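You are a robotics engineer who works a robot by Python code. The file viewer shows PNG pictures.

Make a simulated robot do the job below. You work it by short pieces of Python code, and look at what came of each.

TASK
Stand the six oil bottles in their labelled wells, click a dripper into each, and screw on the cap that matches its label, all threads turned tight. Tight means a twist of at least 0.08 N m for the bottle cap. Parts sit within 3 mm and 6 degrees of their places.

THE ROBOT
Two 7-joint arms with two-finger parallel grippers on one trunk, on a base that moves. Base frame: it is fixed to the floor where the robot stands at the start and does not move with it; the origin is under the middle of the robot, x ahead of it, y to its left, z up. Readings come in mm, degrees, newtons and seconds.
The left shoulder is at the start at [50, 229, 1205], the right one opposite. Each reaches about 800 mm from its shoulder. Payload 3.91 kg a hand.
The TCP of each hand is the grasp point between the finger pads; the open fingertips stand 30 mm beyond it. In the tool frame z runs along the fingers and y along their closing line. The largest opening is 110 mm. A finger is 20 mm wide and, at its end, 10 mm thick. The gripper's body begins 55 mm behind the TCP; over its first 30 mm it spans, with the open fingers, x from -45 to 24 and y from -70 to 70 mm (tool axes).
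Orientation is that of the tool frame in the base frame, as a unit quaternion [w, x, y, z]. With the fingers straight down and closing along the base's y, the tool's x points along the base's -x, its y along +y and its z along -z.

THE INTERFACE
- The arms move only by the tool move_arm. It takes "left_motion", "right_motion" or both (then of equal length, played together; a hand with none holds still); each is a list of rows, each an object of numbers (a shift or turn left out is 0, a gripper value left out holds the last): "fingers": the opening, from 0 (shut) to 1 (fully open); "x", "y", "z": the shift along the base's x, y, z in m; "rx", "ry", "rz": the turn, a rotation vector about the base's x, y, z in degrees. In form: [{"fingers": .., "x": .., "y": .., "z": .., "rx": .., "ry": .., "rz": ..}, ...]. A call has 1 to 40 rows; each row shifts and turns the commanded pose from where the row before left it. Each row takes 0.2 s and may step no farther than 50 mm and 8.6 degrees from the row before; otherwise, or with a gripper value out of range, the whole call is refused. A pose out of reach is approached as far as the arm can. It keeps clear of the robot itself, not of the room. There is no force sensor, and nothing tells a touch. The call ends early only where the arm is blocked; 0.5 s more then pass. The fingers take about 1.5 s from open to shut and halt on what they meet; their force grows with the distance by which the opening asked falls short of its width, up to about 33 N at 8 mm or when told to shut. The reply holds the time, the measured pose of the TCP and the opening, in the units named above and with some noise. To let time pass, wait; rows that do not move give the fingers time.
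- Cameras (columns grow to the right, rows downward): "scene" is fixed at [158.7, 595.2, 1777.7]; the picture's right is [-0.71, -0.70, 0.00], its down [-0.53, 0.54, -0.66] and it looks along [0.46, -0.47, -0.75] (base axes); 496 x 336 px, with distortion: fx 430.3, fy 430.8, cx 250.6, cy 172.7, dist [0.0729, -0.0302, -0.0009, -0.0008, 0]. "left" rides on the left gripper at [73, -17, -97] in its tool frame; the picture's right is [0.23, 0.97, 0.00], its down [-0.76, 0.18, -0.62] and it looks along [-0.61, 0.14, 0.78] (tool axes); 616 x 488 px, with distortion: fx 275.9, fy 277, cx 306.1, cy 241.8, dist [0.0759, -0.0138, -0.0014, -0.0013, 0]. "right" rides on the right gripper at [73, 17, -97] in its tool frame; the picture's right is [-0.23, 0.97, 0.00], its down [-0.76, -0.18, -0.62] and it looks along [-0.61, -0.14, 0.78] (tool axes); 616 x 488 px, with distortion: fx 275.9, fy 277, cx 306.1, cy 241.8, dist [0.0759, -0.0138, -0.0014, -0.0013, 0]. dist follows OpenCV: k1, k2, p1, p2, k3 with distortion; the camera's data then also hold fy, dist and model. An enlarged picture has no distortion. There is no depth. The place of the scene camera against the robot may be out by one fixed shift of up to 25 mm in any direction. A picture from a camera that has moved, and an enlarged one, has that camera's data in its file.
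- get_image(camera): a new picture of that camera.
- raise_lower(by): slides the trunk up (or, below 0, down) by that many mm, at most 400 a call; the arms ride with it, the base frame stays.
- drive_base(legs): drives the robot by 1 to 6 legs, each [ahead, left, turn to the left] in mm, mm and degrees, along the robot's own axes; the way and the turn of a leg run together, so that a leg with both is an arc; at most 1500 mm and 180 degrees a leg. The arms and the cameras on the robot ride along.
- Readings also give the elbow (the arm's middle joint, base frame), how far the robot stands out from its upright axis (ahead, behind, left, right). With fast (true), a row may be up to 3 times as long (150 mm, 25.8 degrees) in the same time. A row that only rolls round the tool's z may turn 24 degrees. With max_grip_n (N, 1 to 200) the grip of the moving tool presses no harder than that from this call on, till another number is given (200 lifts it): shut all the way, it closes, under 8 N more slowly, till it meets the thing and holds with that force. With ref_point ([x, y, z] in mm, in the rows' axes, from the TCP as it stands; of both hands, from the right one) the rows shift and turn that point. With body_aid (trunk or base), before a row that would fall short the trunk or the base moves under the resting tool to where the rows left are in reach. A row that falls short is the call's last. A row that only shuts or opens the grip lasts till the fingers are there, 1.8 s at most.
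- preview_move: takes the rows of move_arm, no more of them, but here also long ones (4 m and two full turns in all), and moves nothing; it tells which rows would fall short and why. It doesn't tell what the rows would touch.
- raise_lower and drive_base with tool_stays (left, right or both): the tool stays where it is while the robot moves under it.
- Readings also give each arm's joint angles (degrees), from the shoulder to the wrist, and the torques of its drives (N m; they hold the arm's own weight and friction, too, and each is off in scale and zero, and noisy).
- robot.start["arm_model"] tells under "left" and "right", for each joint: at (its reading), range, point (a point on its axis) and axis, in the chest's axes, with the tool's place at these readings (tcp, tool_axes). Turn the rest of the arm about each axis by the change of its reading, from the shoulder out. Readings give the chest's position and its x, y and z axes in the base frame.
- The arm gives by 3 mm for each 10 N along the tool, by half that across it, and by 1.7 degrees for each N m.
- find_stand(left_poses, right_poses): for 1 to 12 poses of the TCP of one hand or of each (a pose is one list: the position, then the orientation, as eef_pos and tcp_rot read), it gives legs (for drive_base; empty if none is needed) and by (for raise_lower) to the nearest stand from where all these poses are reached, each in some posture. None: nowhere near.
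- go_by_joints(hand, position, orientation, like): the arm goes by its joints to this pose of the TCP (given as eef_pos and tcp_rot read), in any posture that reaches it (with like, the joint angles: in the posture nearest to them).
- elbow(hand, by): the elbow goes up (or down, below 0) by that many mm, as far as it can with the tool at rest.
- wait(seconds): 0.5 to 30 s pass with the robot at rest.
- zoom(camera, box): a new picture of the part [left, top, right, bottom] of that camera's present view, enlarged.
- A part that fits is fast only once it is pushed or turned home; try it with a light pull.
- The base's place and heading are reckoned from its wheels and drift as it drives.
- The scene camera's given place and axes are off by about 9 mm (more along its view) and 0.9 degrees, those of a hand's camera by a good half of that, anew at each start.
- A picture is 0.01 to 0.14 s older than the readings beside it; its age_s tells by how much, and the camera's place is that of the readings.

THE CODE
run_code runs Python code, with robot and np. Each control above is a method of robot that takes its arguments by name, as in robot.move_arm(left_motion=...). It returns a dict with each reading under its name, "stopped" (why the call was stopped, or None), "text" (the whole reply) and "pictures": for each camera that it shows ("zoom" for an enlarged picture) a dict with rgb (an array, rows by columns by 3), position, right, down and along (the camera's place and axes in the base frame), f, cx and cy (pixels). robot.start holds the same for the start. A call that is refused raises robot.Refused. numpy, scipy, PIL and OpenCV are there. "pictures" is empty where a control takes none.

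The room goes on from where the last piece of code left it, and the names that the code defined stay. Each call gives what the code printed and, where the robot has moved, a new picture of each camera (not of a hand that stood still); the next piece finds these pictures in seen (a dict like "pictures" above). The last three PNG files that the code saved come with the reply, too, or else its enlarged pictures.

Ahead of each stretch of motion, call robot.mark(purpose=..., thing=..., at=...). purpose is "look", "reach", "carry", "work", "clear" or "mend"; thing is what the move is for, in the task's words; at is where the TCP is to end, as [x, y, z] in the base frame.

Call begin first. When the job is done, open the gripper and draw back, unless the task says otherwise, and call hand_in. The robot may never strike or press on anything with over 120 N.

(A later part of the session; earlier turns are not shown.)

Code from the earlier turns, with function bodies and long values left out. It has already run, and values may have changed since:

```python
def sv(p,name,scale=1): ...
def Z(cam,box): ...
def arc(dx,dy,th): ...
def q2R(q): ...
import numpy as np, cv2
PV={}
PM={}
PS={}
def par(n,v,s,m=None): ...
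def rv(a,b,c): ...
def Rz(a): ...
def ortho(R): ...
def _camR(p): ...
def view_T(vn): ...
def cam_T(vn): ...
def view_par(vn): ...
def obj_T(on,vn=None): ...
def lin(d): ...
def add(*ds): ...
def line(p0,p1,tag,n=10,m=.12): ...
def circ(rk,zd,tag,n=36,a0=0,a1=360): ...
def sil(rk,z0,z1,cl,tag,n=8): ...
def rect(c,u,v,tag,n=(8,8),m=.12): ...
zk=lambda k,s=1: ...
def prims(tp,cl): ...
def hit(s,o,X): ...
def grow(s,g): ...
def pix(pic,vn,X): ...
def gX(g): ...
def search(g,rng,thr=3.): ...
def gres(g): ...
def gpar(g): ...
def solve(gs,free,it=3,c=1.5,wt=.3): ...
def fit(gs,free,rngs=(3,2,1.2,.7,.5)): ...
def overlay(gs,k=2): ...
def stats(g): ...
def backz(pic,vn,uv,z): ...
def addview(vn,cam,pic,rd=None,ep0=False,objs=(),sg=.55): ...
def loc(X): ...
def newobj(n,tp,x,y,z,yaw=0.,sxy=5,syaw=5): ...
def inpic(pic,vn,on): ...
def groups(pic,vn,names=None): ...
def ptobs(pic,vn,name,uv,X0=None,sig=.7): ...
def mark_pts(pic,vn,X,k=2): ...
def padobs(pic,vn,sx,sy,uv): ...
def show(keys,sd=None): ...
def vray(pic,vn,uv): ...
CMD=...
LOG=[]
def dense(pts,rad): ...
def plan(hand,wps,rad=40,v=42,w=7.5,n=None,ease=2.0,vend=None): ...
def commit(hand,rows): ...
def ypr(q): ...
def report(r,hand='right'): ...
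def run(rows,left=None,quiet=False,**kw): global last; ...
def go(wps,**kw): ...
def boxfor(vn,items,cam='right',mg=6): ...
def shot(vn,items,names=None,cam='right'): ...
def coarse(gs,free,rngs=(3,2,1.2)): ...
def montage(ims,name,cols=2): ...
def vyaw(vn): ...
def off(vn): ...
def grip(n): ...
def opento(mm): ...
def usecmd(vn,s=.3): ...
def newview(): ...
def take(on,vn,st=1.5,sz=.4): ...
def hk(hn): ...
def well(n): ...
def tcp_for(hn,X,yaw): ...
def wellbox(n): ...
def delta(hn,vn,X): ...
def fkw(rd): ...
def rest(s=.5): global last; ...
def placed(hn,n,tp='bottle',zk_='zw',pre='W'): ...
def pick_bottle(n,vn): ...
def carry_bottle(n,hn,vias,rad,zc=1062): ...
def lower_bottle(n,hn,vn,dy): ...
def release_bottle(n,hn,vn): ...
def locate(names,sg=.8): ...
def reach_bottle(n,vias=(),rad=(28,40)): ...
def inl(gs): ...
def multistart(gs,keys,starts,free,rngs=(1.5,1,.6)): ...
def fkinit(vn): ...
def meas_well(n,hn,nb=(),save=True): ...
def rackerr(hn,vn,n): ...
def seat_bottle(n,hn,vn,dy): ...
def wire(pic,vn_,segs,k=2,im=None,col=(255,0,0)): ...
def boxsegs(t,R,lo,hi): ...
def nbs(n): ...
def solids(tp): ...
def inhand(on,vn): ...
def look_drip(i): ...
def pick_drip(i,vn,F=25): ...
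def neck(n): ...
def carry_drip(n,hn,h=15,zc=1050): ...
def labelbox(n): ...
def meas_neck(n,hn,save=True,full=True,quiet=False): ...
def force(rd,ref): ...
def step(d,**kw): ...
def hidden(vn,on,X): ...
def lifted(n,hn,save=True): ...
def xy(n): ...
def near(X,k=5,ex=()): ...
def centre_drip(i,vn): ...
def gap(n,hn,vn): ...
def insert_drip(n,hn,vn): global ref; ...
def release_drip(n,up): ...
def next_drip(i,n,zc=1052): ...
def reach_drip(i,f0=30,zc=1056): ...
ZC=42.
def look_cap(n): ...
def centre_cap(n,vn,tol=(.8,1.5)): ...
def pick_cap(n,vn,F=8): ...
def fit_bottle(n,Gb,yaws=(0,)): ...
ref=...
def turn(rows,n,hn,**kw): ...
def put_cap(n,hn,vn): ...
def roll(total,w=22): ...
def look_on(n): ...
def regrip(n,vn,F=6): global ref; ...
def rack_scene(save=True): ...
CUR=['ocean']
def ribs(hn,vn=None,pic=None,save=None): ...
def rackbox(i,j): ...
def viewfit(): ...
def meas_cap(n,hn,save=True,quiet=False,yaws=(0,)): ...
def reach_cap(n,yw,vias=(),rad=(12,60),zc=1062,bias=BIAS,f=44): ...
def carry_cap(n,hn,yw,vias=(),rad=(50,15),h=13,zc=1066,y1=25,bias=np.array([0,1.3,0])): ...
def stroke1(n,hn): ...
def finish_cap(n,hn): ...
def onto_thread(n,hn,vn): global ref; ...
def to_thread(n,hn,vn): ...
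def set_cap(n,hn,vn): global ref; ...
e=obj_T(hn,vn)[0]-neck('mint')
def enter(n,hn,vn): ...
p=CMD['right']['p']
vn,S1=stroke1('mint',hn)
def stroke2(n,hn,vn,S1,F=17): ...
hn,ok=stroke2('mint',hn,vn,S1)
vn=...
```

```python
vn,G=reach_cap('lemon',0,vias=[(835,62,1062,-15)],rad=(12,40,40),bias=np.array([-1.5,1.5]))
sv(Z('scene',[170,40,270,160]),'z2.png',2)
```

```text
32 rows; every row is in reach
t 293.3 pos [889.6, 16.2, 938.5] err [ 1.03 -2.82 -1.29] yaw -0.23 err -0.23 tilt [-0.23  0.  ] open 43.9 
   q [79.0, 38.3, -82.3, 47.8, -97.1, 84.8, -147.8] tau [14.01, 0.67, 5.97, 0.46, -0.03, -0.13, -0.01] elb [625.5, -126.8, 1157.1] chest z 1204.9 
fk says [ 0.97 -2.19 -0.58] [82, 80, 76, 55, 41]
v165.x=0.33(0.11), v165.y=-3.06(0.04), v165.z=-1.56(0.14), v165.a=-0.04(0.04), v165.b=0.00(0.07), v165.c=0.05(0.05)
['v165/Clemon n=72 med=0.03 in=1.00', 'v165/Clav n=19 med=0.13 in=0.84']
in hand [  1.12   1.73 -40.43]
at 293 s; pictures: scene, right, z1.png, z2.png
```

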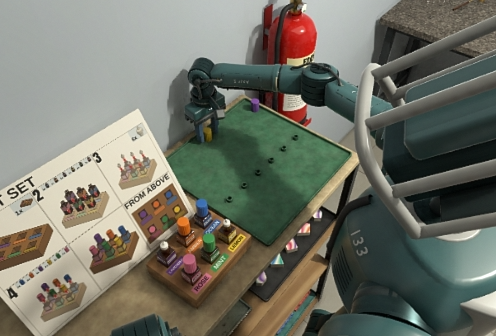

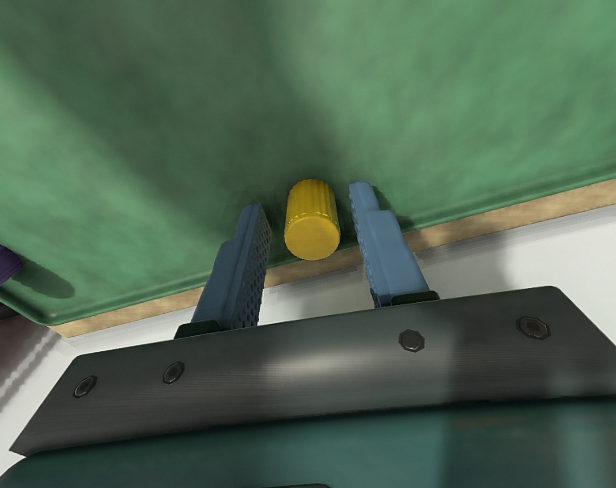

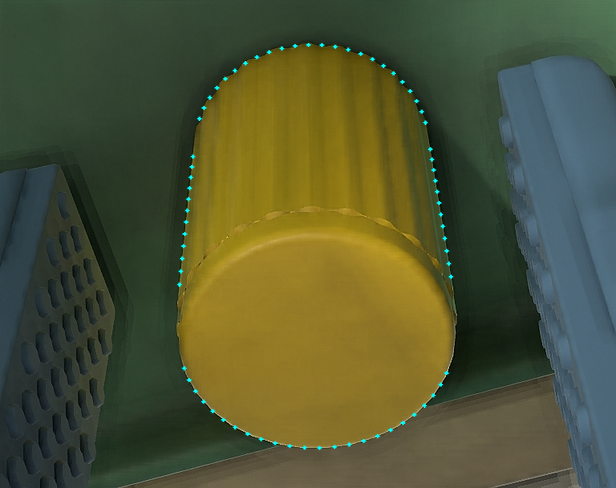

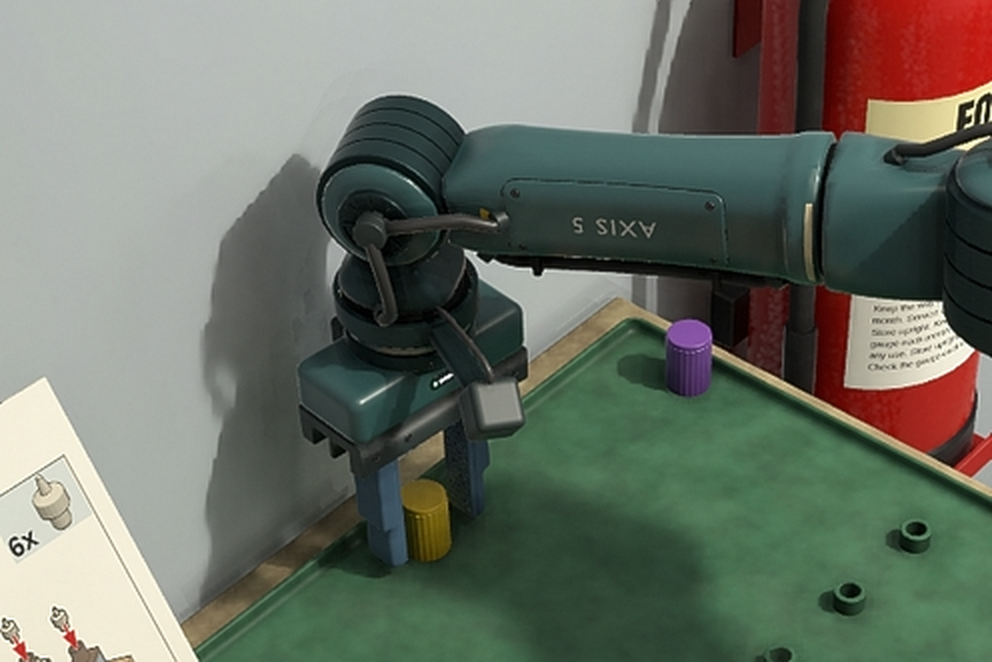

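```python
vn=centre_cap('lemon',vn,tol=(1.3,1.6)); hn=pick_cap('lemon',vn,10)
carry_cap('lemon',hn,81,rad=(60,15),bias=np.array([-.8,1.5,0]),y1=0)
vn,G=meas_cap('lemon',hn)
```

```text
fk says [ 0.52 -1.64 -1.18] [83, 83, 82, 53, 42]
v166.x=0.41(0.11), v166.y=-2.81(0.04), v166.z=-2.22(0.14), v166.a=-0.02(0.04), v166.b=-0.00(0.07), v166.c=0.13(0.03)
['v166/Clemon n=72 med=0.02 in=1.00', 'v166/Clav n=26 med=0.05 in=0.96']
in hand [  0.07  -0.18 -39.78]
t 295.6 pos [890.3, 19.9, 938.3] err [ 0.77 -0.76 -1.49] yaw 0.34 err 0.34 tilt [-0.23 -0.  ] open 25.0 
   q [79.0, 37.6, -82.4, 46.8, -97.1, 84.8, -148.4] tau [14.68, 1.36, 5.9, 0.85, -0.01, -0.05, 0.02] elb [628.6, -120.5, 1157.4] chest z 1204.9 
17 rows; every row is in reach
t 299.4 pos [577.1, 229.9, 1037.0] err [-0.37 -0.68 -2.34] yaw 80.83 err -0.17 tilt [0.09 0.07] open 25.0 
   q [86.7, 27.2, -82.4, 109.6, -90.7, 96.6, -156.0] tau [11.46, 0.58, 8.12, 0.45, -0.07, -0.12, 0.02] elb [634.4, -64.7, 1192.2] chest z 1207.0 
fk says [ 0.56 -0.18 -1.42] [259, 259, 259, 183, 88] [61, 61, 61, 51]
v167.x=1.29(0.10), v167.y=-0.87(0.08), v167.z=-1.94(0.09), v167.a=-0.01(0.05), v167.b=-0.01(0.05), v167.c=0.02(0.02)
Wlemon.x=579.28(0.08), Wlemon.y=228.96(0.05), Wlemon.c=9.02(0.24)
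['v167/rack n=103 med=0.04 in=1.00', 'v167/rack n=58 med=0.03 in=1.00', 'v167/rack n=33 med=0.04 in=1.00', 'v167/rack n=38 med=0.03 in=1.00', 'v167/rack n=14 med=0.01 in=1.00', 'v167/rack n=13 med=0.01 in=1.00', 'v167/Wlemon n=61 med=0.01 in=1.00', 'v167/h22 n=39 med=0.04 in=1.00']
h22.x=-0.70, h22.y=-0.08, h22.z=-39.79, h22.a=0.09, h22.b=-0.07
cap - neck [-0.57  0.18 11.05] axis [ 0.12 -0.29] bottle - well [ 0.8  -0.16] yaw 0.1
at 299 s; pictures: scene, right, z1.png
```

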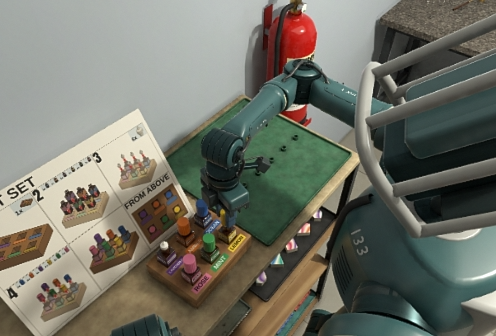

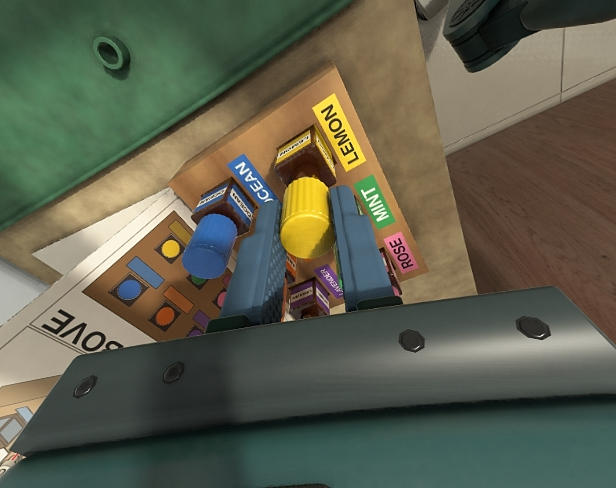

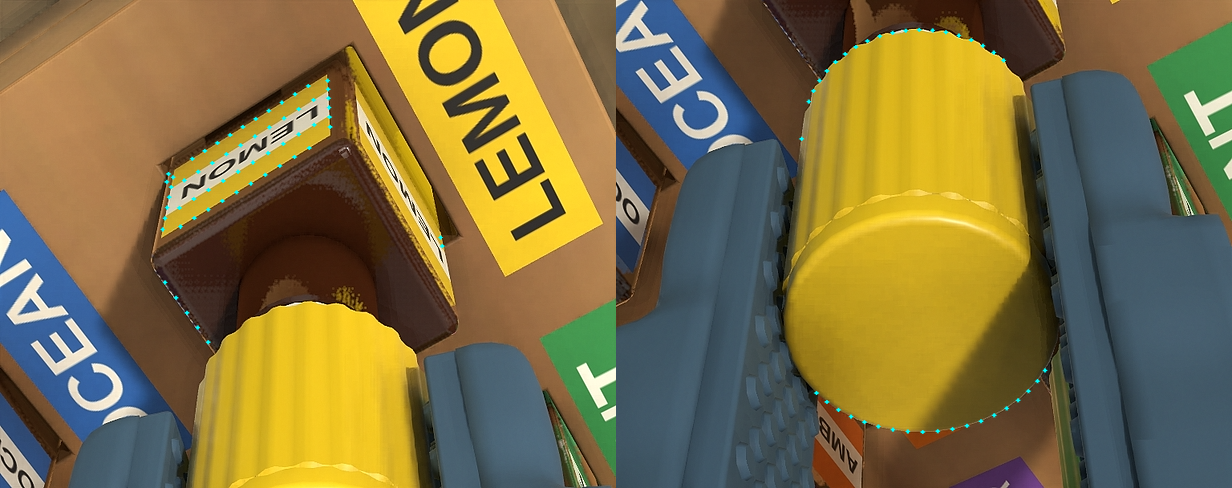

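```python
def enter(n,hn,vn):
    """short steps over the neck's edge, each measured"""
    for i in range(6):
        e=obj_T(hn,vn)[0]-neck(n); r_=np.linalg.norm(e[:2])
        if e[2]<-.45: return vn
        if r_>.55: d=[-e[0]*.65,-e[1]*.65,np.clip(2.0-e[2],-1.5,1.0)]
        else: d=[-e[0]*.4,-e[1]*.4,-1.3-e[2]]
        step(d,quiet=True); F=force(last,ref); print('step',np.round(d,2),'F',F); vn,G=meas_cap(n,hn,quiet=True)
        if F[2]>3.5: break
    assert (obj_T(hn,vn)[0]-neck(n))[2]<-.45; return vn
vn=set_cap('lemon',hn,vn)
vn,S1=stroke1('lemon',hn)
```

```text
F [ 0.15 -0.33  0.26]
h22.x=-0.65, h22.y=-0.11, h22.z=-39.80, h22.a=0.04, h22.b=-0.19
cap - neck [ 0.39 -0.67  2.18] axis [ 0.05 -0.46] bottle - well [ 0.8  -0.17] yaw 0.1
step [-0.25  0.44 -0.18] F [ 0.32  0.25 -1.26]
h22.x=-0.65, h22.y=-0.11, h22.z=-39.80, h22.a=0.04, h22.b=-0.18
cap - neck [ 0.32 -0.63  1.9 ] axis [ 0.06 -0.45] bottle - well [ 0.79 -0.17] yaw 0.1
step [-0.21  0.41  0.1 ] F [ 0.3   0.26 -1.46]
h22.x=-0.65, h22.y=-0.11, h22.z=-39.80, h22.a=0.04, h22.b=-0.19
cap - neck [ 0.27 -0.6   1.96] axis [ 0.06 -0.45] bottle - well [ 0.79 -0.16] yaw 0.1
step [-0.18  0.39  0.04] F [ 0.18  0.15 -0.7 ]
h22.x=-0.65, h22.y=-0.11, h22.z=-39.80, h22.a=0.04, h22.b=-0.18
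cap - neck [-0.47  0.15  1.98] axis [ 0.02 -0.43] bottle - well [ 0.78 -0.17] yaw 0.1
step [ 0.19 -0.06 -3.28] F [ 0.11  0.16 -0.27]
h22.x=-0.65, h22.y=-0.11, h22.z=-39.80, h22.a=0.05, h22.b=-0.18
cap - neck [-0.51  0.27 -1.11] axis [ 0.04 -0.43] bottle - well [ 0.78 -0.15] yaw 0.1
F [ 0.53 -2.32  8.42]
h22.x=-0.71, h22.y=-0.16, h22.z=-39.79, h22.a=0.02, h22.b=-0.01
cap - neck [-0.02  0.12 -7.82] axis [-0.13 -0.22] bottle - well [ 0.64 -0.43] yaw 0.1
yaw -238 q7 162.2 tau7 0.01 F [-0.02 -0.81  2.2 ] yaw err -0.05
h22.x=-0.03, h22.y=-0.13, h22.z=-39.81, h22.a=0.32, h22.b=-0.78
cap - neck [  0.19  -0.17 -10.42] axis [ 0.79 -0.54] bottle - well [ 0.59 -0.09] yaw -2.4
ribs 4.5 -> 5.2
at 307 s; pictures: scene, right, z1.png
```

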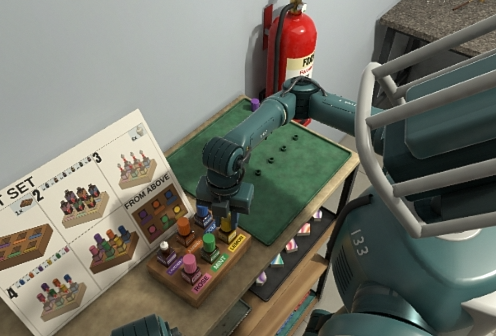

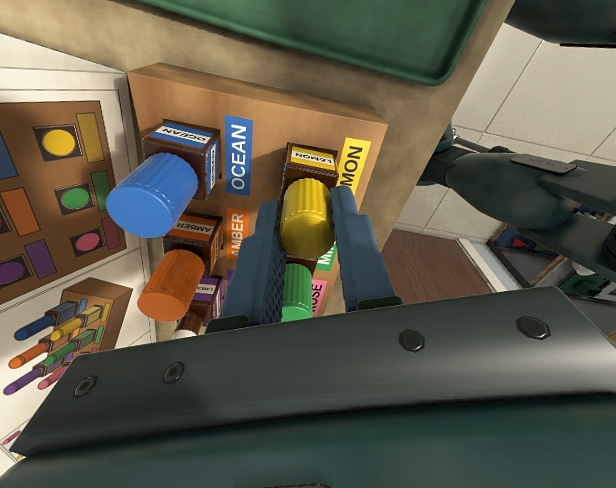

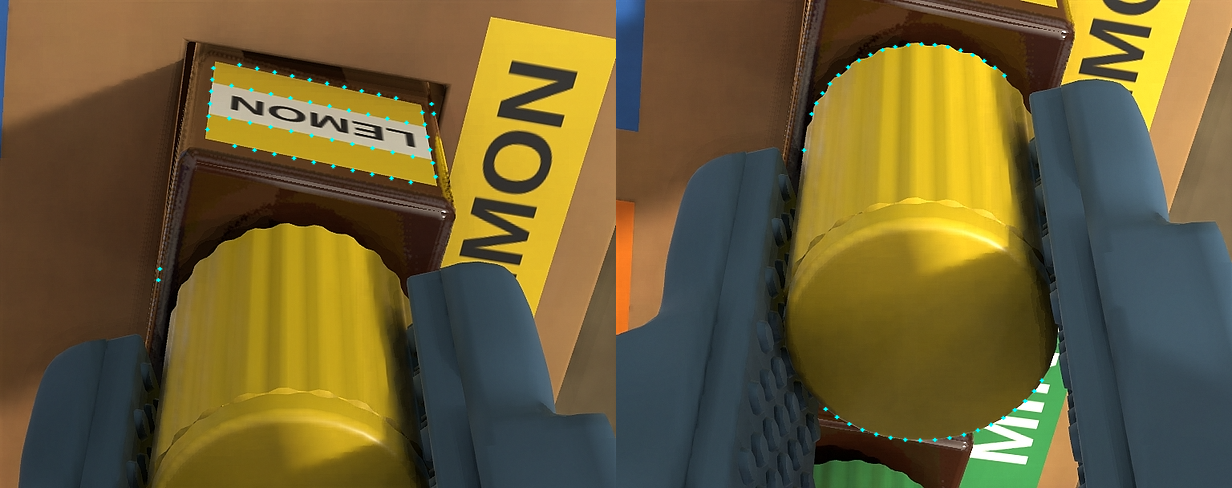

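```python
hn,ok=stroke2('lemon',hn,vn,S1); print(ok)
if ok: vn,G=finish_cap('lemon',hn)
report(last)
```

```text
bottle - well [0.09 0.31] yaw -2.1
cap z - neck -10.51 in hand [ -0.19   0.02 -38.96] v177/Klemon n=72 med=0.02 in=0.99
open 24.5 ribs 10.1
q7 140.1 tau [12.37, -0.53, 8.3, 0.54, -0.18, -0.66, 0.14] slip mod 15: 3.4
q7 149.8 tau [12.14, -0.07, 8.67, 0.1, -0.39, -0.53, 0.17] slip 0.5 of 10
q7 159.7 tau [12.4, -0.3, 8.91, 0.3, -0.28, -0.72, 0.18] slip 1.0 of 10
False
t 316.3 pos [578.8, 229.4, 1013.4] err [ 1.52 -2.05 -1.88] yaw 124.46 err 0.46 tilt [-0.56  0.17] open 24.9 
   q [77.6, 26.1, -76.3, 109.4, -97.7, 101.7, 159.7] tau [12.4, -0.3, 8.91, 0.3, -0.28, -0.72, 0.18] elb [629.3, -60.6, 1149.7] chest z 1205.1
at 316 s; pictures: scene, z1.png, z2.png
```

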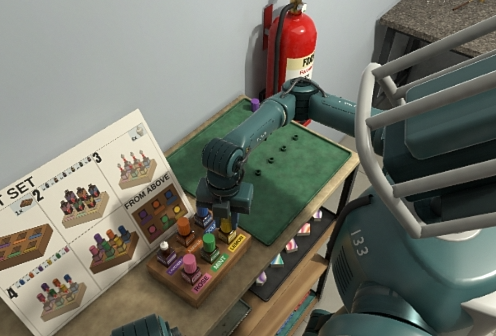

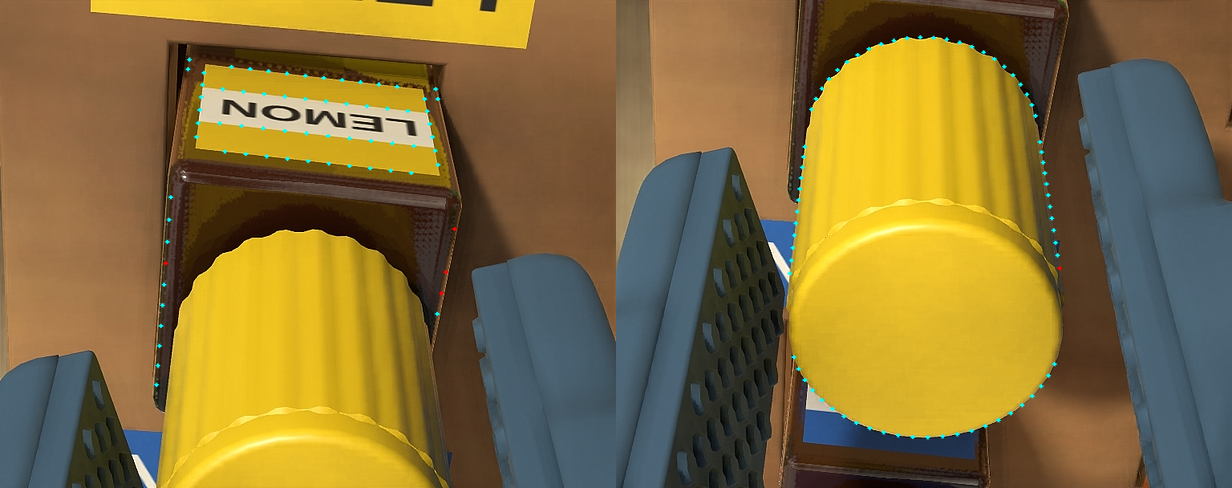

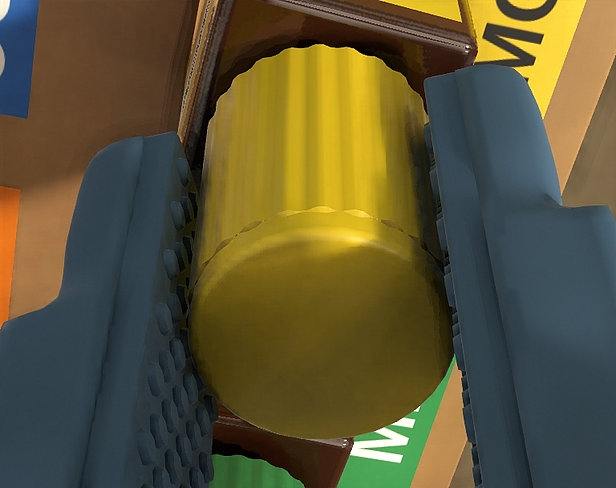

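```python
CUR[0]='lemon'; old=rack_scene()
for k,v in zip('xyc',old): PV['rack.'+k]=v
vn,G=meas_cap('lemon',hn,yaws=(0,-3.5))
print(ribs(hn))
```

```text
[206, 60, 57, 33, 23, 20, 19] sc/rack n=254 med=0.13 in=0.85 rack moved by [-0.01  0.01  0.02]
fk says [ 1.18 -1.69 -1.34] [172, 172, 172, 93, 85] [56, 55, 53, 52]
v182.x=2.03(0.09), v182.y=-2.72(0.07), v182.z=-1.73(0.09), v182.a=0.03(0.05), v182.b=-0.02(0.05), v182.c=0.01(0.03)
Wlemon.x=578.43(0.10), Wlemon.y=229.52(0.06), Wlemon.c=5.64(0.32)
['v182/rack n=57 med=0.05 in=1.00', 'v182/rack n=22 med=0.03 in=1.00', 'v182/rack n=15 med=0.04 in=1.00', 'v182/rack n=55 med=0.03 in=1.00', 'v182/rack n=25 med=0.01 in=1.00', 'v182/Wlemon n=56 med=0.09 in=1.00', 'v182/h23 n=37 med=0.05 in=1.00']
h23.x=1.35, h23.y=-0.11, h23.z=-38.95, h23.a=0.31, h23.b=-0.08
cap - neck [  0.13   0.09 -11.96] axis [0.42 0.53] bottle - well [-0.05  0.4 ] yaw -3.3
(np.float64(2.380050307989333), {20: np.float64(0.03), 22: np.float64(0.08), 24: np.float64(0.17), 26: np.float64(0.11), 28: np.float64(0.01), 30: np.float64(0.03)})
at 316 s; pictures: z2.png, z1.png
```

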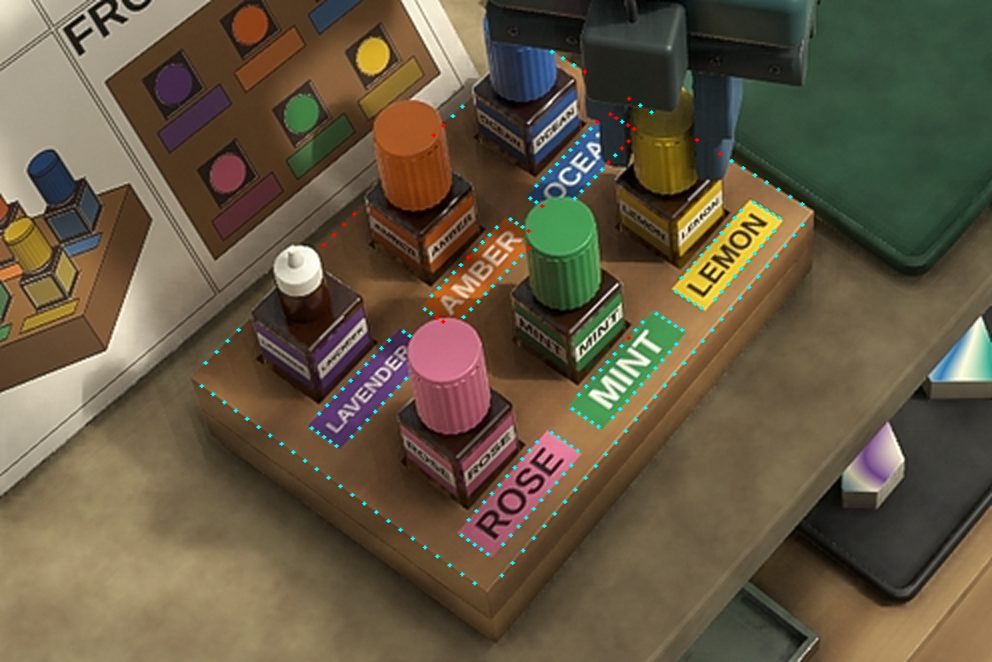

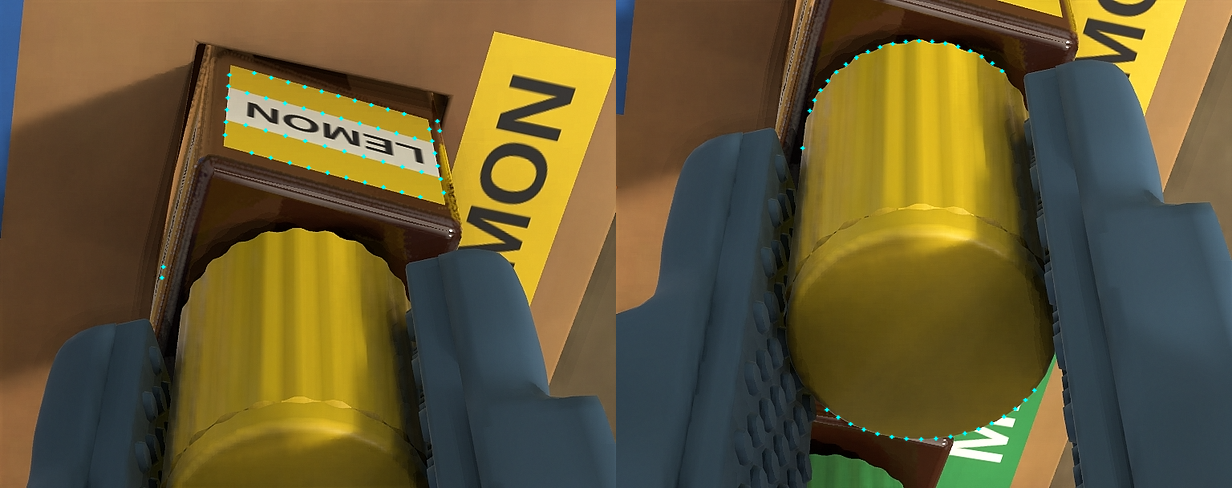

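```python
def ribs2(hn,save=None):
    vn=newview(); fkinit(vn); Gh=shot(vn,[hn])
    PV[hn+'.y']=-.2;PV[hn+'.a']=PV[hn+'.b']=0;PV[hn+'.z']=PM[hn+'.z']
    multistart(Gh,[hn+'.x'],[(0,),(1,),(-1,),(2,),(-2,)],lambda k:k.startswith(hn+'.') and k[-1] in 'xy',(.8,.5))
    fit(Gh,lambda k:k.startswith(hn+'.'),(.4,))
    if save: sv(overlay(Gh,1),save)
    return _ribs(hn,vn,Gh[0]['pic'])
_ribs=ribs
def ribs(hn,vn=None,pic=None,save=None): return ribs2(hn,save)
a=ribs(hn)[0]
run([dict(rz=-4.5)]); b=ribs(hn,save='z2.png')[0]; print('ribs %.1f -> %.1f'%(a,b)); show(hk(hn))
```

```text
t 316.8 pos [577.8, 229.0, 1014.0] err [ 0.52 -2.45 -1.28] yaw 119.59 err 0.09 tilt [-0.1   0.06] open 24.9 
   q [77.3, 26.2, -76.0, 109.7, -98.0, 101.6, 164.5] tau [12.01, 0.46, 9.22, 0.57, -0.5, -0.67, 0.17] elb [629.7, -59.1, 1147.8] chest z 1205.1 
ribs 2.4 -> 7.0
h23.x=0.67, h23.y=-0.09, h23.z=-38.95, h23.a=0.29, h23.b=-0.09
at 317 s; pictures: scene, right, z2.png
```

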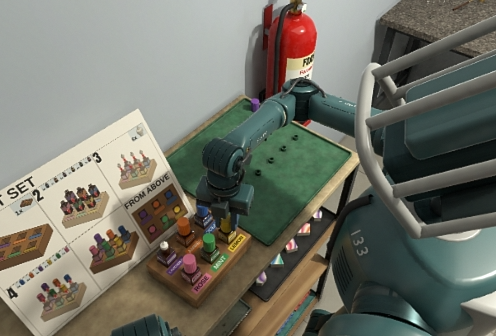

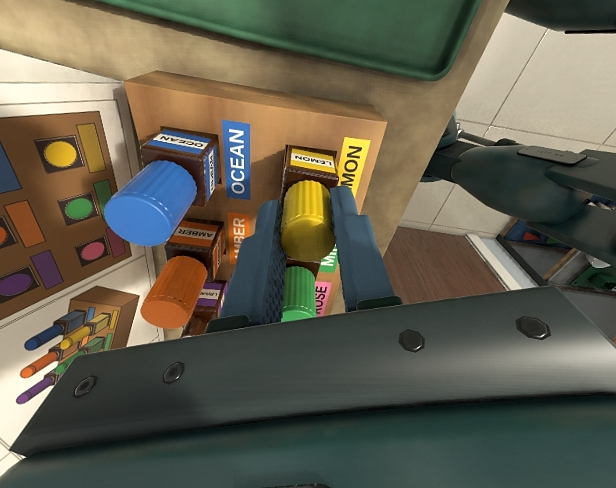

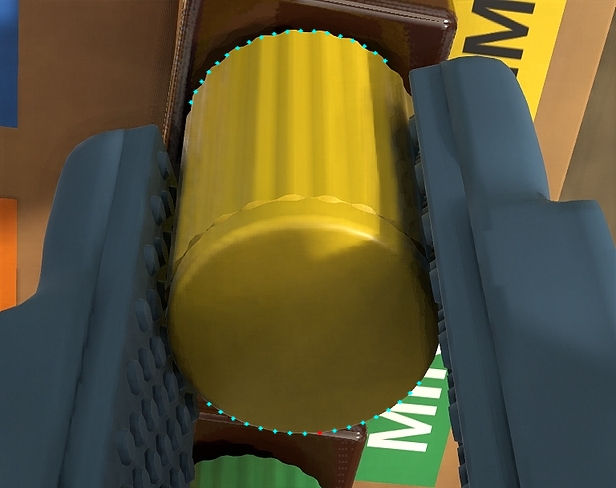

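```python
vn,G=finish_cap('lemon',hn)
print(CMD, last['right_joint angles'])
print(xy('Clav'), well('lav'), neck('lav'))
pic=Z('scene',[0,0,496,336]); sv(pic,'z3.png',2)
```

```text
tau7 open 0.01
[201, 66, 56, 40, 35, 24, 14] sc/rack n=249 med=0.12 in=0.86 rack moved by [0.   0.02 0.03]
ribs 7.0 -> 2.6
h23.x=0.13, h23.y=1.34, h23.z=-39.47, h23.a=-0.08, h23.b=-0.02
cap - neck [ -0.02   0.1  -12.39] axis [ 0.03 -0.06] bottle - well [-0.01 -0.12] yaw -3.4
bottle - well [-0.01 -0.12] yaw -3.4
cap z - neck -12.32 in hand [  0.04   1.36 -39.4 ] v190/Klemon n=72 med=0.03 in=1.00
{'right': {'p': array([ 577.28,  231.45, 1015.28]), 'yaw': -240.5, 'f': 38.0}, 'left': {'p': array([ 362.,  545., 1095.]), 'yaw': 22.75, 'f': 110.0}} [77.4, 26.1, -76.0, 109.5, -98.0, 101.6, 164.4]
[ 885.91 -176.93] [630.3  362.89 936.62] [629.99 362.64 986.56]
at 318 s; pictures: scene, right, z2.png, z1.png, z3.png
```

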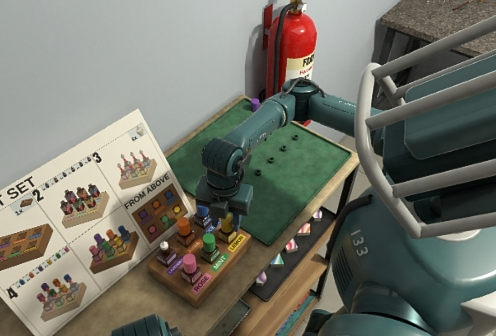

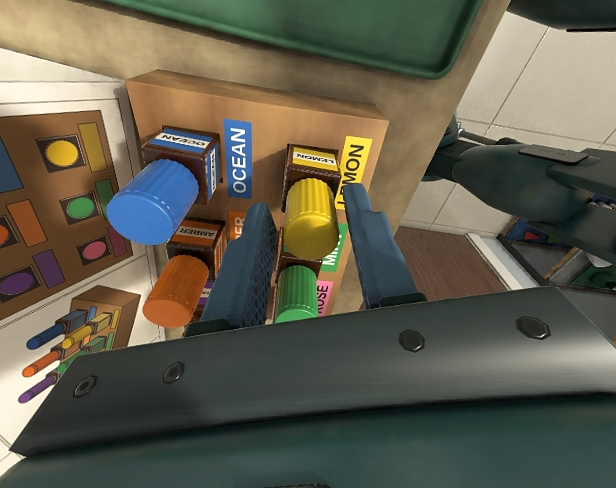

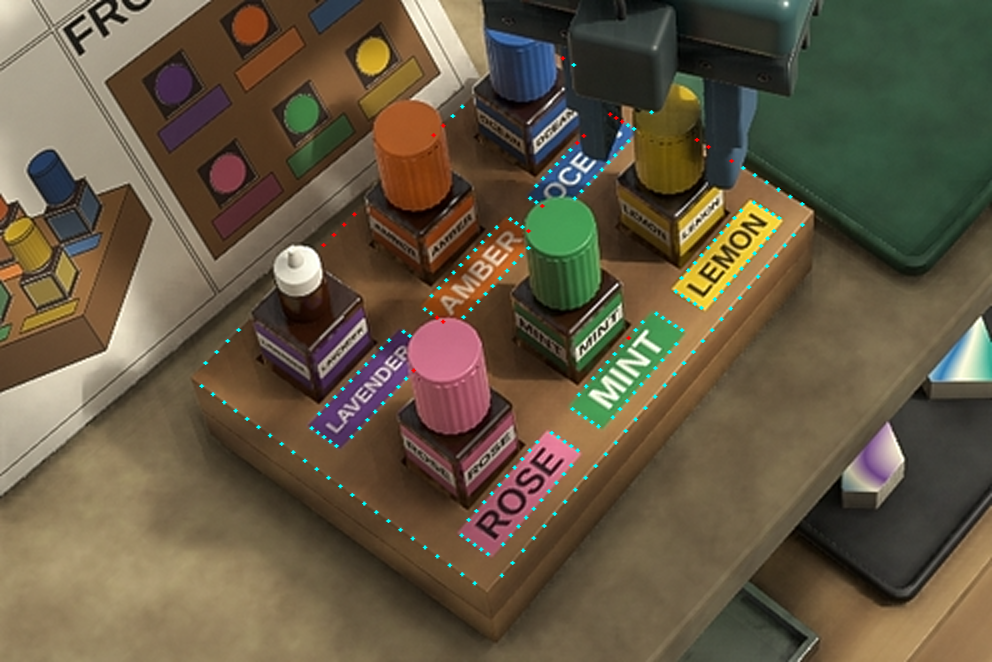

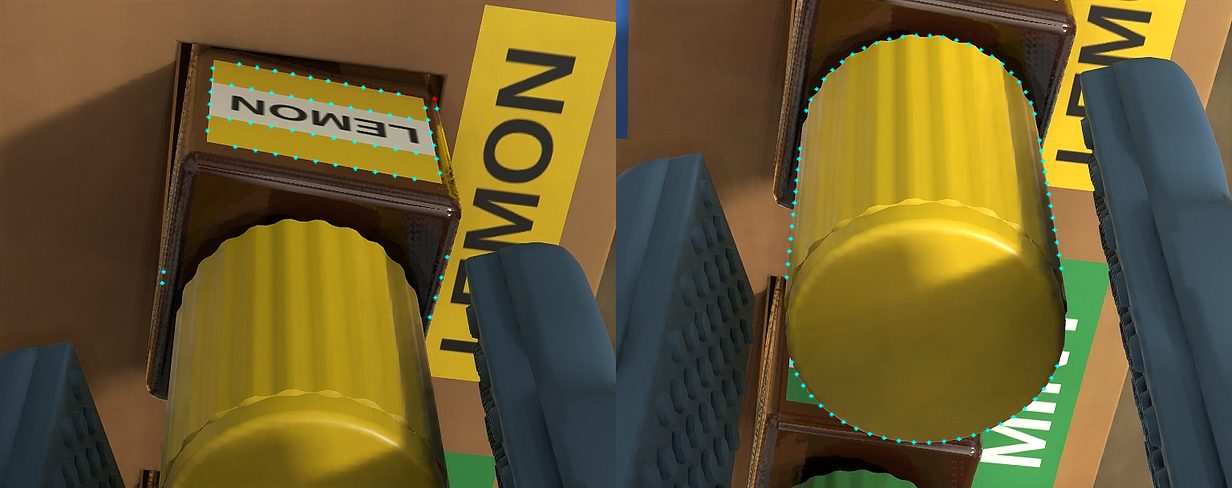

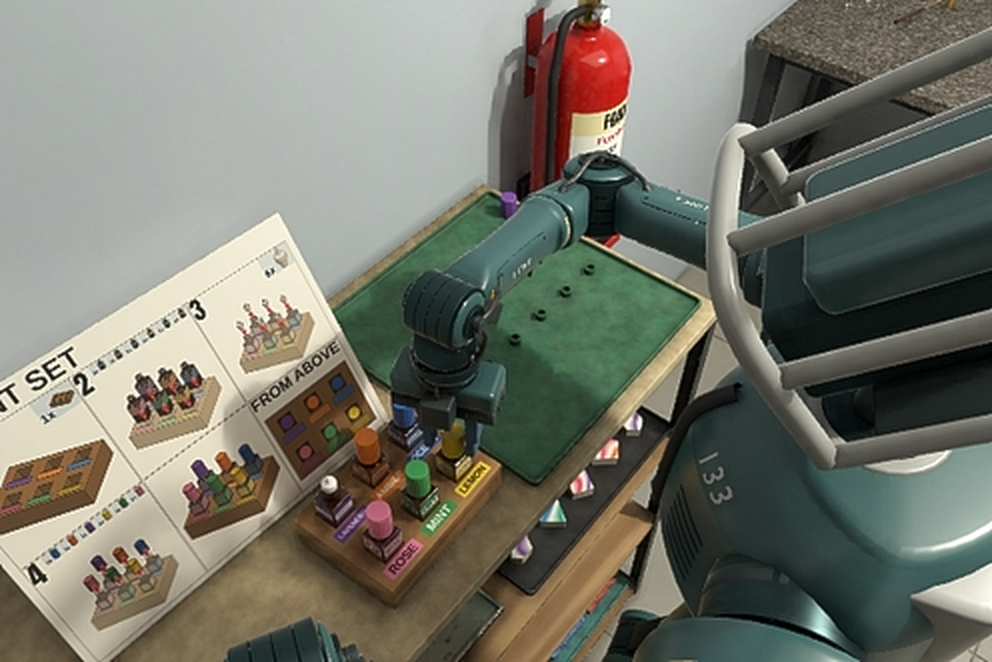

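```python
b=xy('Clav')+np.array([-1,2.5]);c=CMD['right'];p=c['p'];f=44;yw=-50
wps=[(p[0],p[1],1062,c['yaw']+12,c['f']),(820,-110,1062,-62,f),(*b,1030,yw-3,f),(*b,PV['zm']+ZC,yw,f)]
rows,Q=plan('right',wps,rad=(12,40,40),v=36,w=8.4,ease=2.5)
print(len(rows),PV['zm'],ZC); print(robot.preview_move(right_motion=rows)['text'])
def foot(q):
    a=np.radians(q[3]); tx=-np.array([np.cos(a),np.sin(a)]); ty=np.array([-np.sin(a),np.cos(a)])
    pts=[(x,y) for x in(-24,24) for y in np.linspace(-60,60,7)]+[(-45,-22),(-45,22),(95,-10),(95,45),(50,45)]
    return np.array([q[:2]+x*tx+y*ty for x,y in pts])
for q in Q:
    P=foot(q); print(np.round(q,0),'max x %.0f hose %.0f body %.0f'%(P[:,0].max(),np.linalg.norm(P-[881,-264],axis=1).min()-10,np.linalg.norm(P-[898,-349],axis=1).min()-73))
```

```text
29 897.7868940308763 42.0
every row is in reach
[ 577.  231. 1015. -240.   38.] max x 641 hose 476 body 495
[ 577.  231. 1022. -239.   38.] max x 641 hose 476 body 495
[ 577.  231. 1041. -234.   38.] max x 641 hose 474 body 491
[ 581.  226. 1061. -226.   38.] max x 654 hose 463 body 481
[ 593.  210. 1062. -218.   38.] max x 674 hose 440 body 459
[ 605.  193. 1062. -210.   39.] max x 692 hose 419 body 439
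[ 616.  176. 1062. -202.   39.] max x 708 hose 402 body 422
[ 628.  160. 1062. -193.   39.] max x 723 hose 386 body 408
[ 640.  143. 1062. -185.   40.] max x 736 hose 374 body 396
[ 652.  126. 1062. -177.   40.] max x 749 hose 364 body 387
[ 664.  109. 1062. -169.   40.] max x 766 hose 356 body 377
[ 676.   92. 1062. -161.   40.] max x 781 hose 338 body 359
[ 688.   76. 1062. -153.   41.] max x 793 hose 321 body 341
[ 700.   59. 1062. -144.   41.] max x 803 hose 298 body 318
[ 712.   42. 1062. -136.   41.] max x 812 hose 276 body 296
[ 724.   25. 1062. -128.   42.] max x 818 hose 255 body 276
[ 736.    9. 1062. -120.   42.] max x 822 hose 236 body 257
[ 748.   -8. 1062. -112.   42.] max x 824 hose 218 body 241
[ 760.  -25. 1062. -103.   43.] max x 825 hose 203 body 226
[ 771.  -42. 1062.  -95.   43.] max x 833 hose 188 body 209
[ 783.  -58. 1062.  -87.   43.] max x 845 hose 168 body 190
[ 795.  -75. 1062.  -79.   43.] max x 859 hose 149 body 172
[ 809.  -93. 1061.  -71.   44.] max x 873 hose 130 body 154
[ 828. -116. 1057.  -63.   44.] max x 892 hose 101 body 122
[ 851. -141. 1047.  -58.   44.] max x 914 hose 68 body 91
[ 873. -163. 1031.  -55.   44.] max x 936 hose 42 body 65
[ 884. -174. 1001.  -52.   44.] max x 946 hose 33 body 53
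[ 885. -174.  968.  -51.   44.] max x 947 hose 33 body 53
[ 885. -174.  947.  -50.   44.] max x 946 hose 32 body 53
[ 885. -174.  940.  -50.   44.] max x 946 hose 32 body 52
at 318 s; pictures: scene
```

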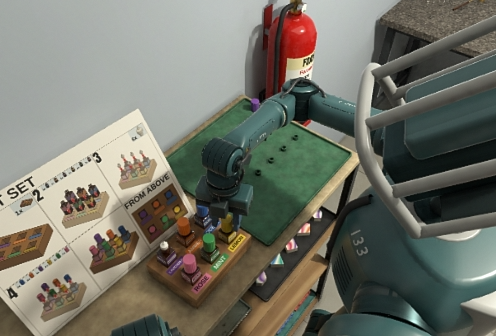

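```python
print([k for k in last.keys()])
L=[(np.linalg.norm(np.array(r['right_eef_pos'])[:2]-[885,-174]),c['yaw'],r['right_eef_pos'],r.get('right_elbow'),r['right_joint angles']) for c,r in LOG if 'right_eef_pos' in r]
L.sort(key=lambda x:x[0])
for l in L[:8]: print(l)
pic=Z('scene',[225,0,345,130]); sv(pic,'z1.png',2)
```

```text
['stopped', 'text', 'time_s', 'left_eef_pos', 'left_tcp_rot', 'left_opening', 'left_joint angles', 'left_joint torques', 'left_elbow', 'right_eef_pos', 'right_tcp_rot', 'right_opening', 'right_joint angles', 'right_joint torques', 'right_elbow', "right joints allow a turn about the tool's z of", 'trunk travel left (down, up)', 'robot x, y, heading', 'stands out', 'chest position', 'chest axes', 'pictures']
(np.float64(125.78592926078817), -50.26911025441289, [863.3, -50.1, 961.4], [603.1, -195.3, 1197.5], [87.7, 52.3, -97.5, 63.0, -87.0, 81.0, -96.6])
(np.float64(125.93160842298488), -50.26911025441289, [863.6, -49.9, 961.3], [603.1, -195.3, 1197.5], [87.7, 52.3, -97.5, 62.9, -87.1, 81.0, -96.6])
(np.float64(162.12479760974256), -29.410225270916015, [745.2, -91.9, 963.2], [529.2, -294.7, 1201.5], [88.0, 75.5, -97.5, 99.6, -92.1, 81.0, -103.7])
(np.float64(162.29728894839863), -29.410225270916015, [745.0, -91.9, 963.1], [529.2, -294.4, 1201.7], [88.0, 75.8, -97.5, 99.9, -92.1, 80.5, -103.6])
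(np.float64(175.9207207806971), 9.0, [709.1, -171.3, 941.3], [467.1, -335.6, 1201.9], [85.4, 89.3, -98.8, 104.1, -93.5, 77.0, -150.8])
(np.float64(176.75081329374416), 9.0, [708.4, -166.7, 937.9], [467.4, -333.9, 1199.2], [85.1, 88.9, -98.9, 104.6, -93.7, 76.6, -150.0])
(np.float64(177.04242429429166), 9.0, [708.1, -166.9, 937.9], [467.4, -333.9, 1199.2], [85.1, 89.0, -98.9, 104.8, -93.9, 76.6, -149.8])
(np.float64(177.1504727625642), 9.0, [708.0, -166.7, 941.0], [470.3, -336.9, 1198.6], [85.1, 88.9, -98.7, 104.7, -93.8, 76.8, -149.7])
at 318 s; pictures: z1.png
```

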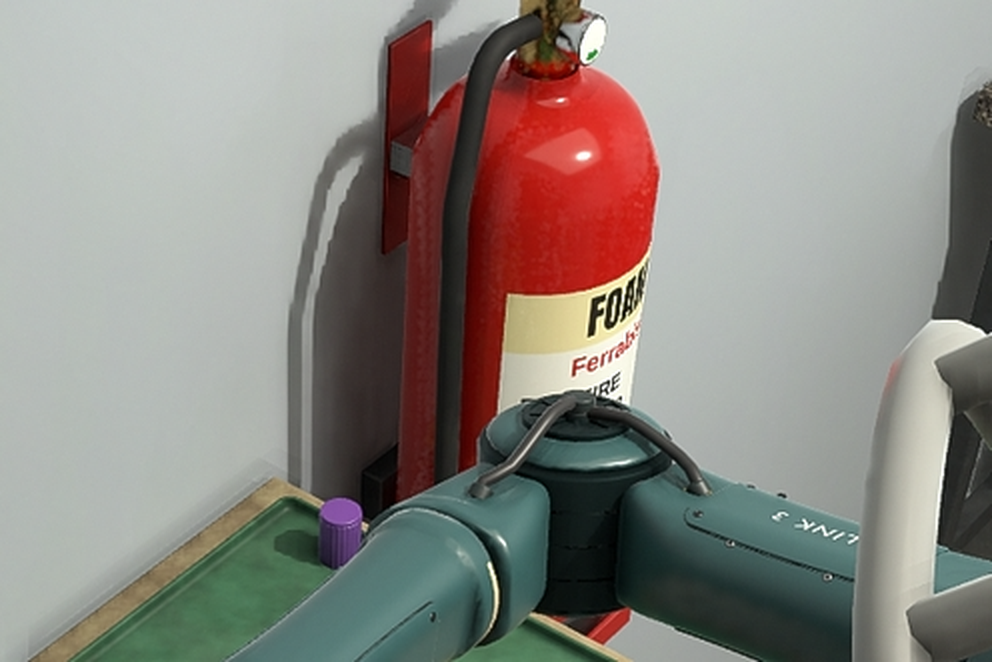

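```python
vn,G=reach_cap('lav',-50,vias=[(820,-110,1062,-62)],rad=(12,40,40),bias=np.array([-1,2.5]))
print(inhand('Clav',vn))
```

```text
29 rows; every row is in reach
t 323.7 pos [882.8, -176.4, 938.4] err [-2.11 -1.97 -1.39] yaw -50.31 err -0.31 tilt [0.05 0.1 ] open 43.8 
   q [74.4, 56.9, -76.5, 46.9, -96.4, 84.5, -117.7] tau [11.35, 2.07, 5.94, 0.78, -0.04, -0.13, 0.03] elb [587.2, -218.6, 1160.1] chest z 1205.8 
fk says [-1.35 -1.24 -0.61] [71, 70, 70, 70, 34]
v191.x=-1.19(0.08), v191.y=-1.69(0.13), v191.z=-0.81(0.18), v191.a=-0.00(0.07), v191.b=0.00(0.07), v191.c=-0.00(0.07)
['v191/Clav n=72 med=0.04 in=1.00']
in hand [  2.04   1.23 -41.19]
[  2.04   1.23 -41.19]
at 324 s; pictures: scene, right, z1.png
```

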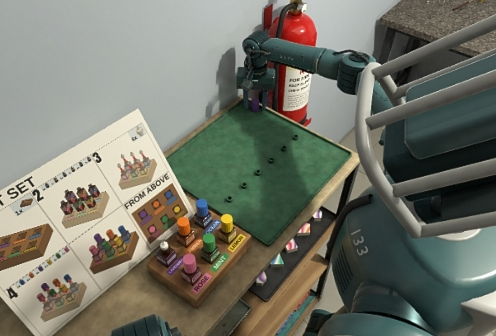

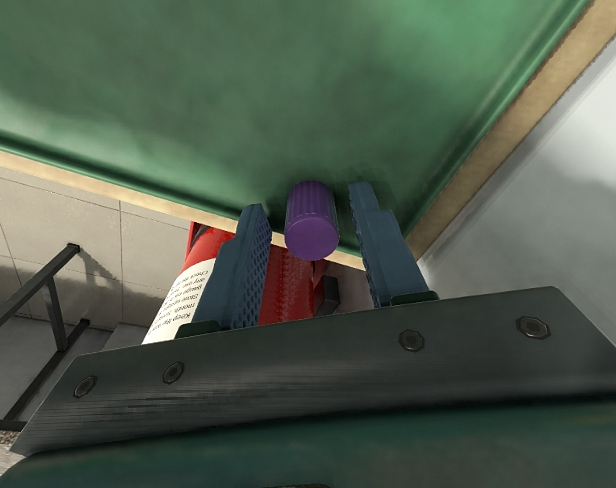

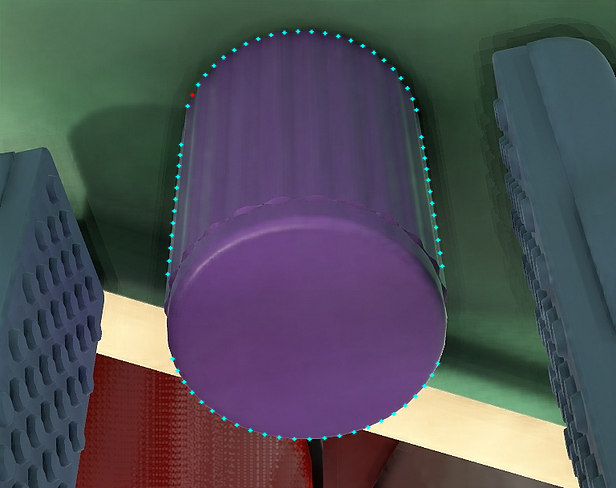

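```python
vn=centre_cap('lav',vn,tol=(1.3,1.6)); hn=pick_cap('lav',vn,10); print(hn,last['right_opening'])
c=CMD['right'];p=c['p'];yw=68
T=tcp_for(hn,np.r_[well('lav')[:2],neck('lav')[2]+13],yw)+np.array([0,1.3,0])
rows,Q=plan('right',[(p[0],p[1],1066,c['yaw']+0,0),(T[0],T[1],1068,yw-2,0),(*T,yw,0)],rad=(60,15),v=36,w=8.4,ease=2.5)
print(len(rows),robot.preview_move(right_motion=rows)['text'])
for q in Q:
    P=foot(q); m=P[P[:,1]>215]; print(np.round(q,0),'max x %.0f hose %.0f'%(P[:,0].max(),np.linalg.norm(P-[881,-264],axis=1).min()-10), 'max x at y>215', m[:,0].max().round() if len(m) else None)
```

```text
fk says [-1.86 -1.79 -1.42] [71, 71, 69, 41, 27]
v192.x=-0.94(0.08), v192.y=-1.72(0.13), v192.z=-1.27(0.19), v192.a=0.00(0.07), v192.b=-0.00(0.07), v192.c=0.00(0.07)
['v192/Clav n=72 med=0.05 in=1.00']
in hand [  0.14  -0.13 -40.73]
t 326.0 pos [885.0, -177.1, 940.0] err [-1.96 -2.12  0.21] yaw -50.31 err -0.31 tilt [0.05 0.1 ] open 24.3 
   q [74.6, 56.3, -76.5, 45.7, -96.5, 84.7, -118.2] tau [11.93, 2.4, 5.77, 0.77, 0.0, -0.04, 0.0] elb [588.5, -215.2, 1158.7] chest z 1205.8 
h24 24.3
23 every row is in reach
[ 887. -175.  940.  -50.    0.] max x 948 hose 30 max x at y>215 None
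[ 887. -175.  947.  -50.    0.] max x 948 hose 30 max x at y>215 None
[ 887. -175.  968.  -50.    0.] max x 948 hose 30 max x at y>215 None
[ 887. -175. 1001.  -50.    0.] max x 948 hose 30 max x at y>215 None
[ 885. -170. 1036.  -49.    0.] max x 946 hose 35 max x at y>215 None
[ 874. -149. 1061.  -44.    0.] max x 933 hose 54 max x at y>215 None
[ 859. -117. 1066.  -38.    0.] max x 915 hose 83 max x at y>215 None
[ 844.  -86. 1066.  -31.    0.] max x 896 hose 114 max x at y>215 None
[ 829.  -54. 1066.  -24.    0.] max x 879 hose 146 max x at y>215 None
[ 814.  -22. 1067.  -17.    0.] max x 863 hose 178 max x at y>215 None
[ 799.   10. 1067.  -10.    0.] max x 847 hose 212 max x at y>215 None
[ 784.   42. 1067.   -3.    0.] max x 830 hose 246 max x at y>215 None
[ 768.   74. 1067.    3.    0.] max x 815 hose 282 max x at y>215 None
[ 753.  105. 1067.   10.    0.] max x 802 hose 318 max x at y>215 None
[ 738.  137. 1067.   17.    0.] max x 788 hose 356 max x at y>215 None
[ 723.  169. 1067.   24.    0.] max x 773 hose 390 max x at y>215 729.0
[ 708.  201. 1067.   31.    0.] max x 759 hose 423 max x at y>215 735.0
[ 693.  233. 1068.   38.    0.] max x 748 hose 457 max x at y>215 742.0
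[ 677.  265. 1068.   45.    0.] max x 737 hose 492 max x at y>215 737.0
[ 662.  296. 1068.   51.    0.] max x 724 hose 528 max x at y>215 724.0
[ 647.  328. 1068.   58.    0.] max x 711 hose 565 max x at y>215 711.0
[ 633.  358. 1066.   65.    0.] max x 697 hose 591 max x at y>215 697.0
[ 630.  364. 1047.   67.    0.] max x 695 hose 594 max x at y>215 695.0
[ 630.  364. 1040.   68.    0.] max x 695 hose 594 max x at y>215 695.0
at 326 s; pictures: scene, right, z1.png
```

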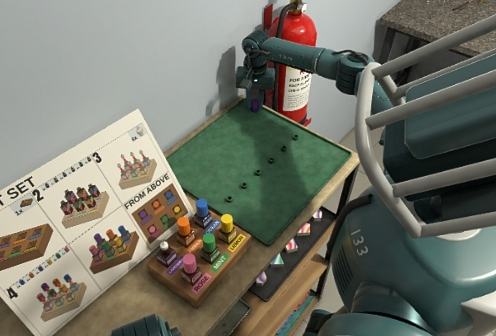

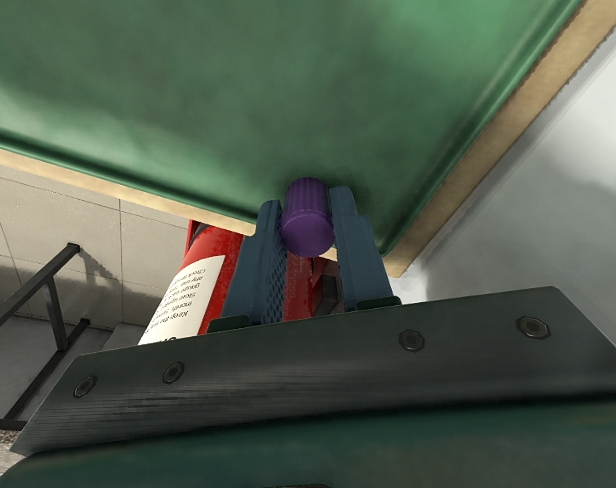

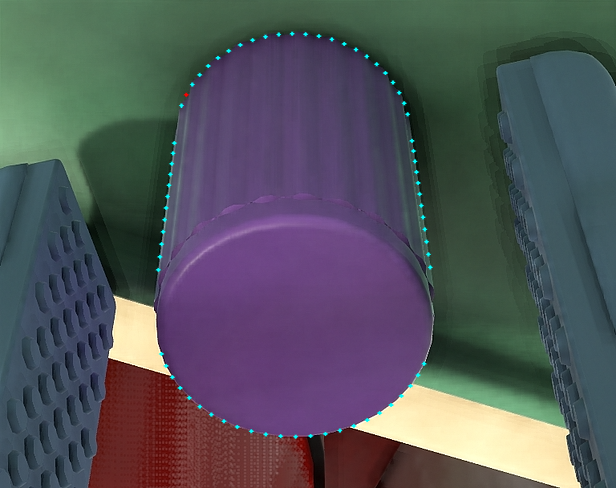

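```python
r=carry_cap('lav',hn,68,rad=(60,15),y1=0,bias=np.array([0,1.3,0]))
vn,G=meas_cap('lav',hn)
```

```text
23 rows; every row is in reach
t 331.1 pos [631.4, 361.7, 1038.7] err [ 1.33 -2.44 -1.59] yaw 67.73 err -0.27 tilt [0.03 0.16] open 24.3 
   q [88.5, 3.0, -82.7, 70.3, -93.8, 96.3, -158.1] tau [13.83, 0.41, 7.79, 0.67, -0.01, -0.06, 0.05] elb [608.5, 63.1, 1196.5] chest z 1204.0 
fk says [ 1.31 -1.1  -0.53] [251, 251, 251, 179, 121] [104, 88, 84, 78]
v193.x=2.31(0.11), v193.y=-1.99(0.12), v193.z=-0.58(0.09), v193.a=-0.02(0.06), v193.b=-0.05(0.06), v193.c=0.06(0.03)
Wlav.x=630.27(0.05), Wlav.y=362.17(0.05), Wlav.c=8.88(0.16)
['v193/rack n=80 med=0.01 in=1.00', 'v193/rack n=50 med=0.02 in=1.00', 'v193/rack n=17 med=0.06 in=1.00', 'v193/rack n=52 med=0.01 in=1.00', 'v193/rack n=57 med=0.01 in=1.00', 'v193/Wlav n=112 med=0.02 in=1.00', 'v193/h24 n=37 med=0.04 in=1.00']
h24.x=-0.11, h24.y=0.14, h24.z=-40.78, h24.a=0.43, h24.b=-1.03
cap - neck [ 1.92 -0.01 12.37] axis [ 0.03 -1.2 ] bottle - well [-0.03 -0.72] yaw -0.1
at 331 s; pictures: scene, right, z1.png
```

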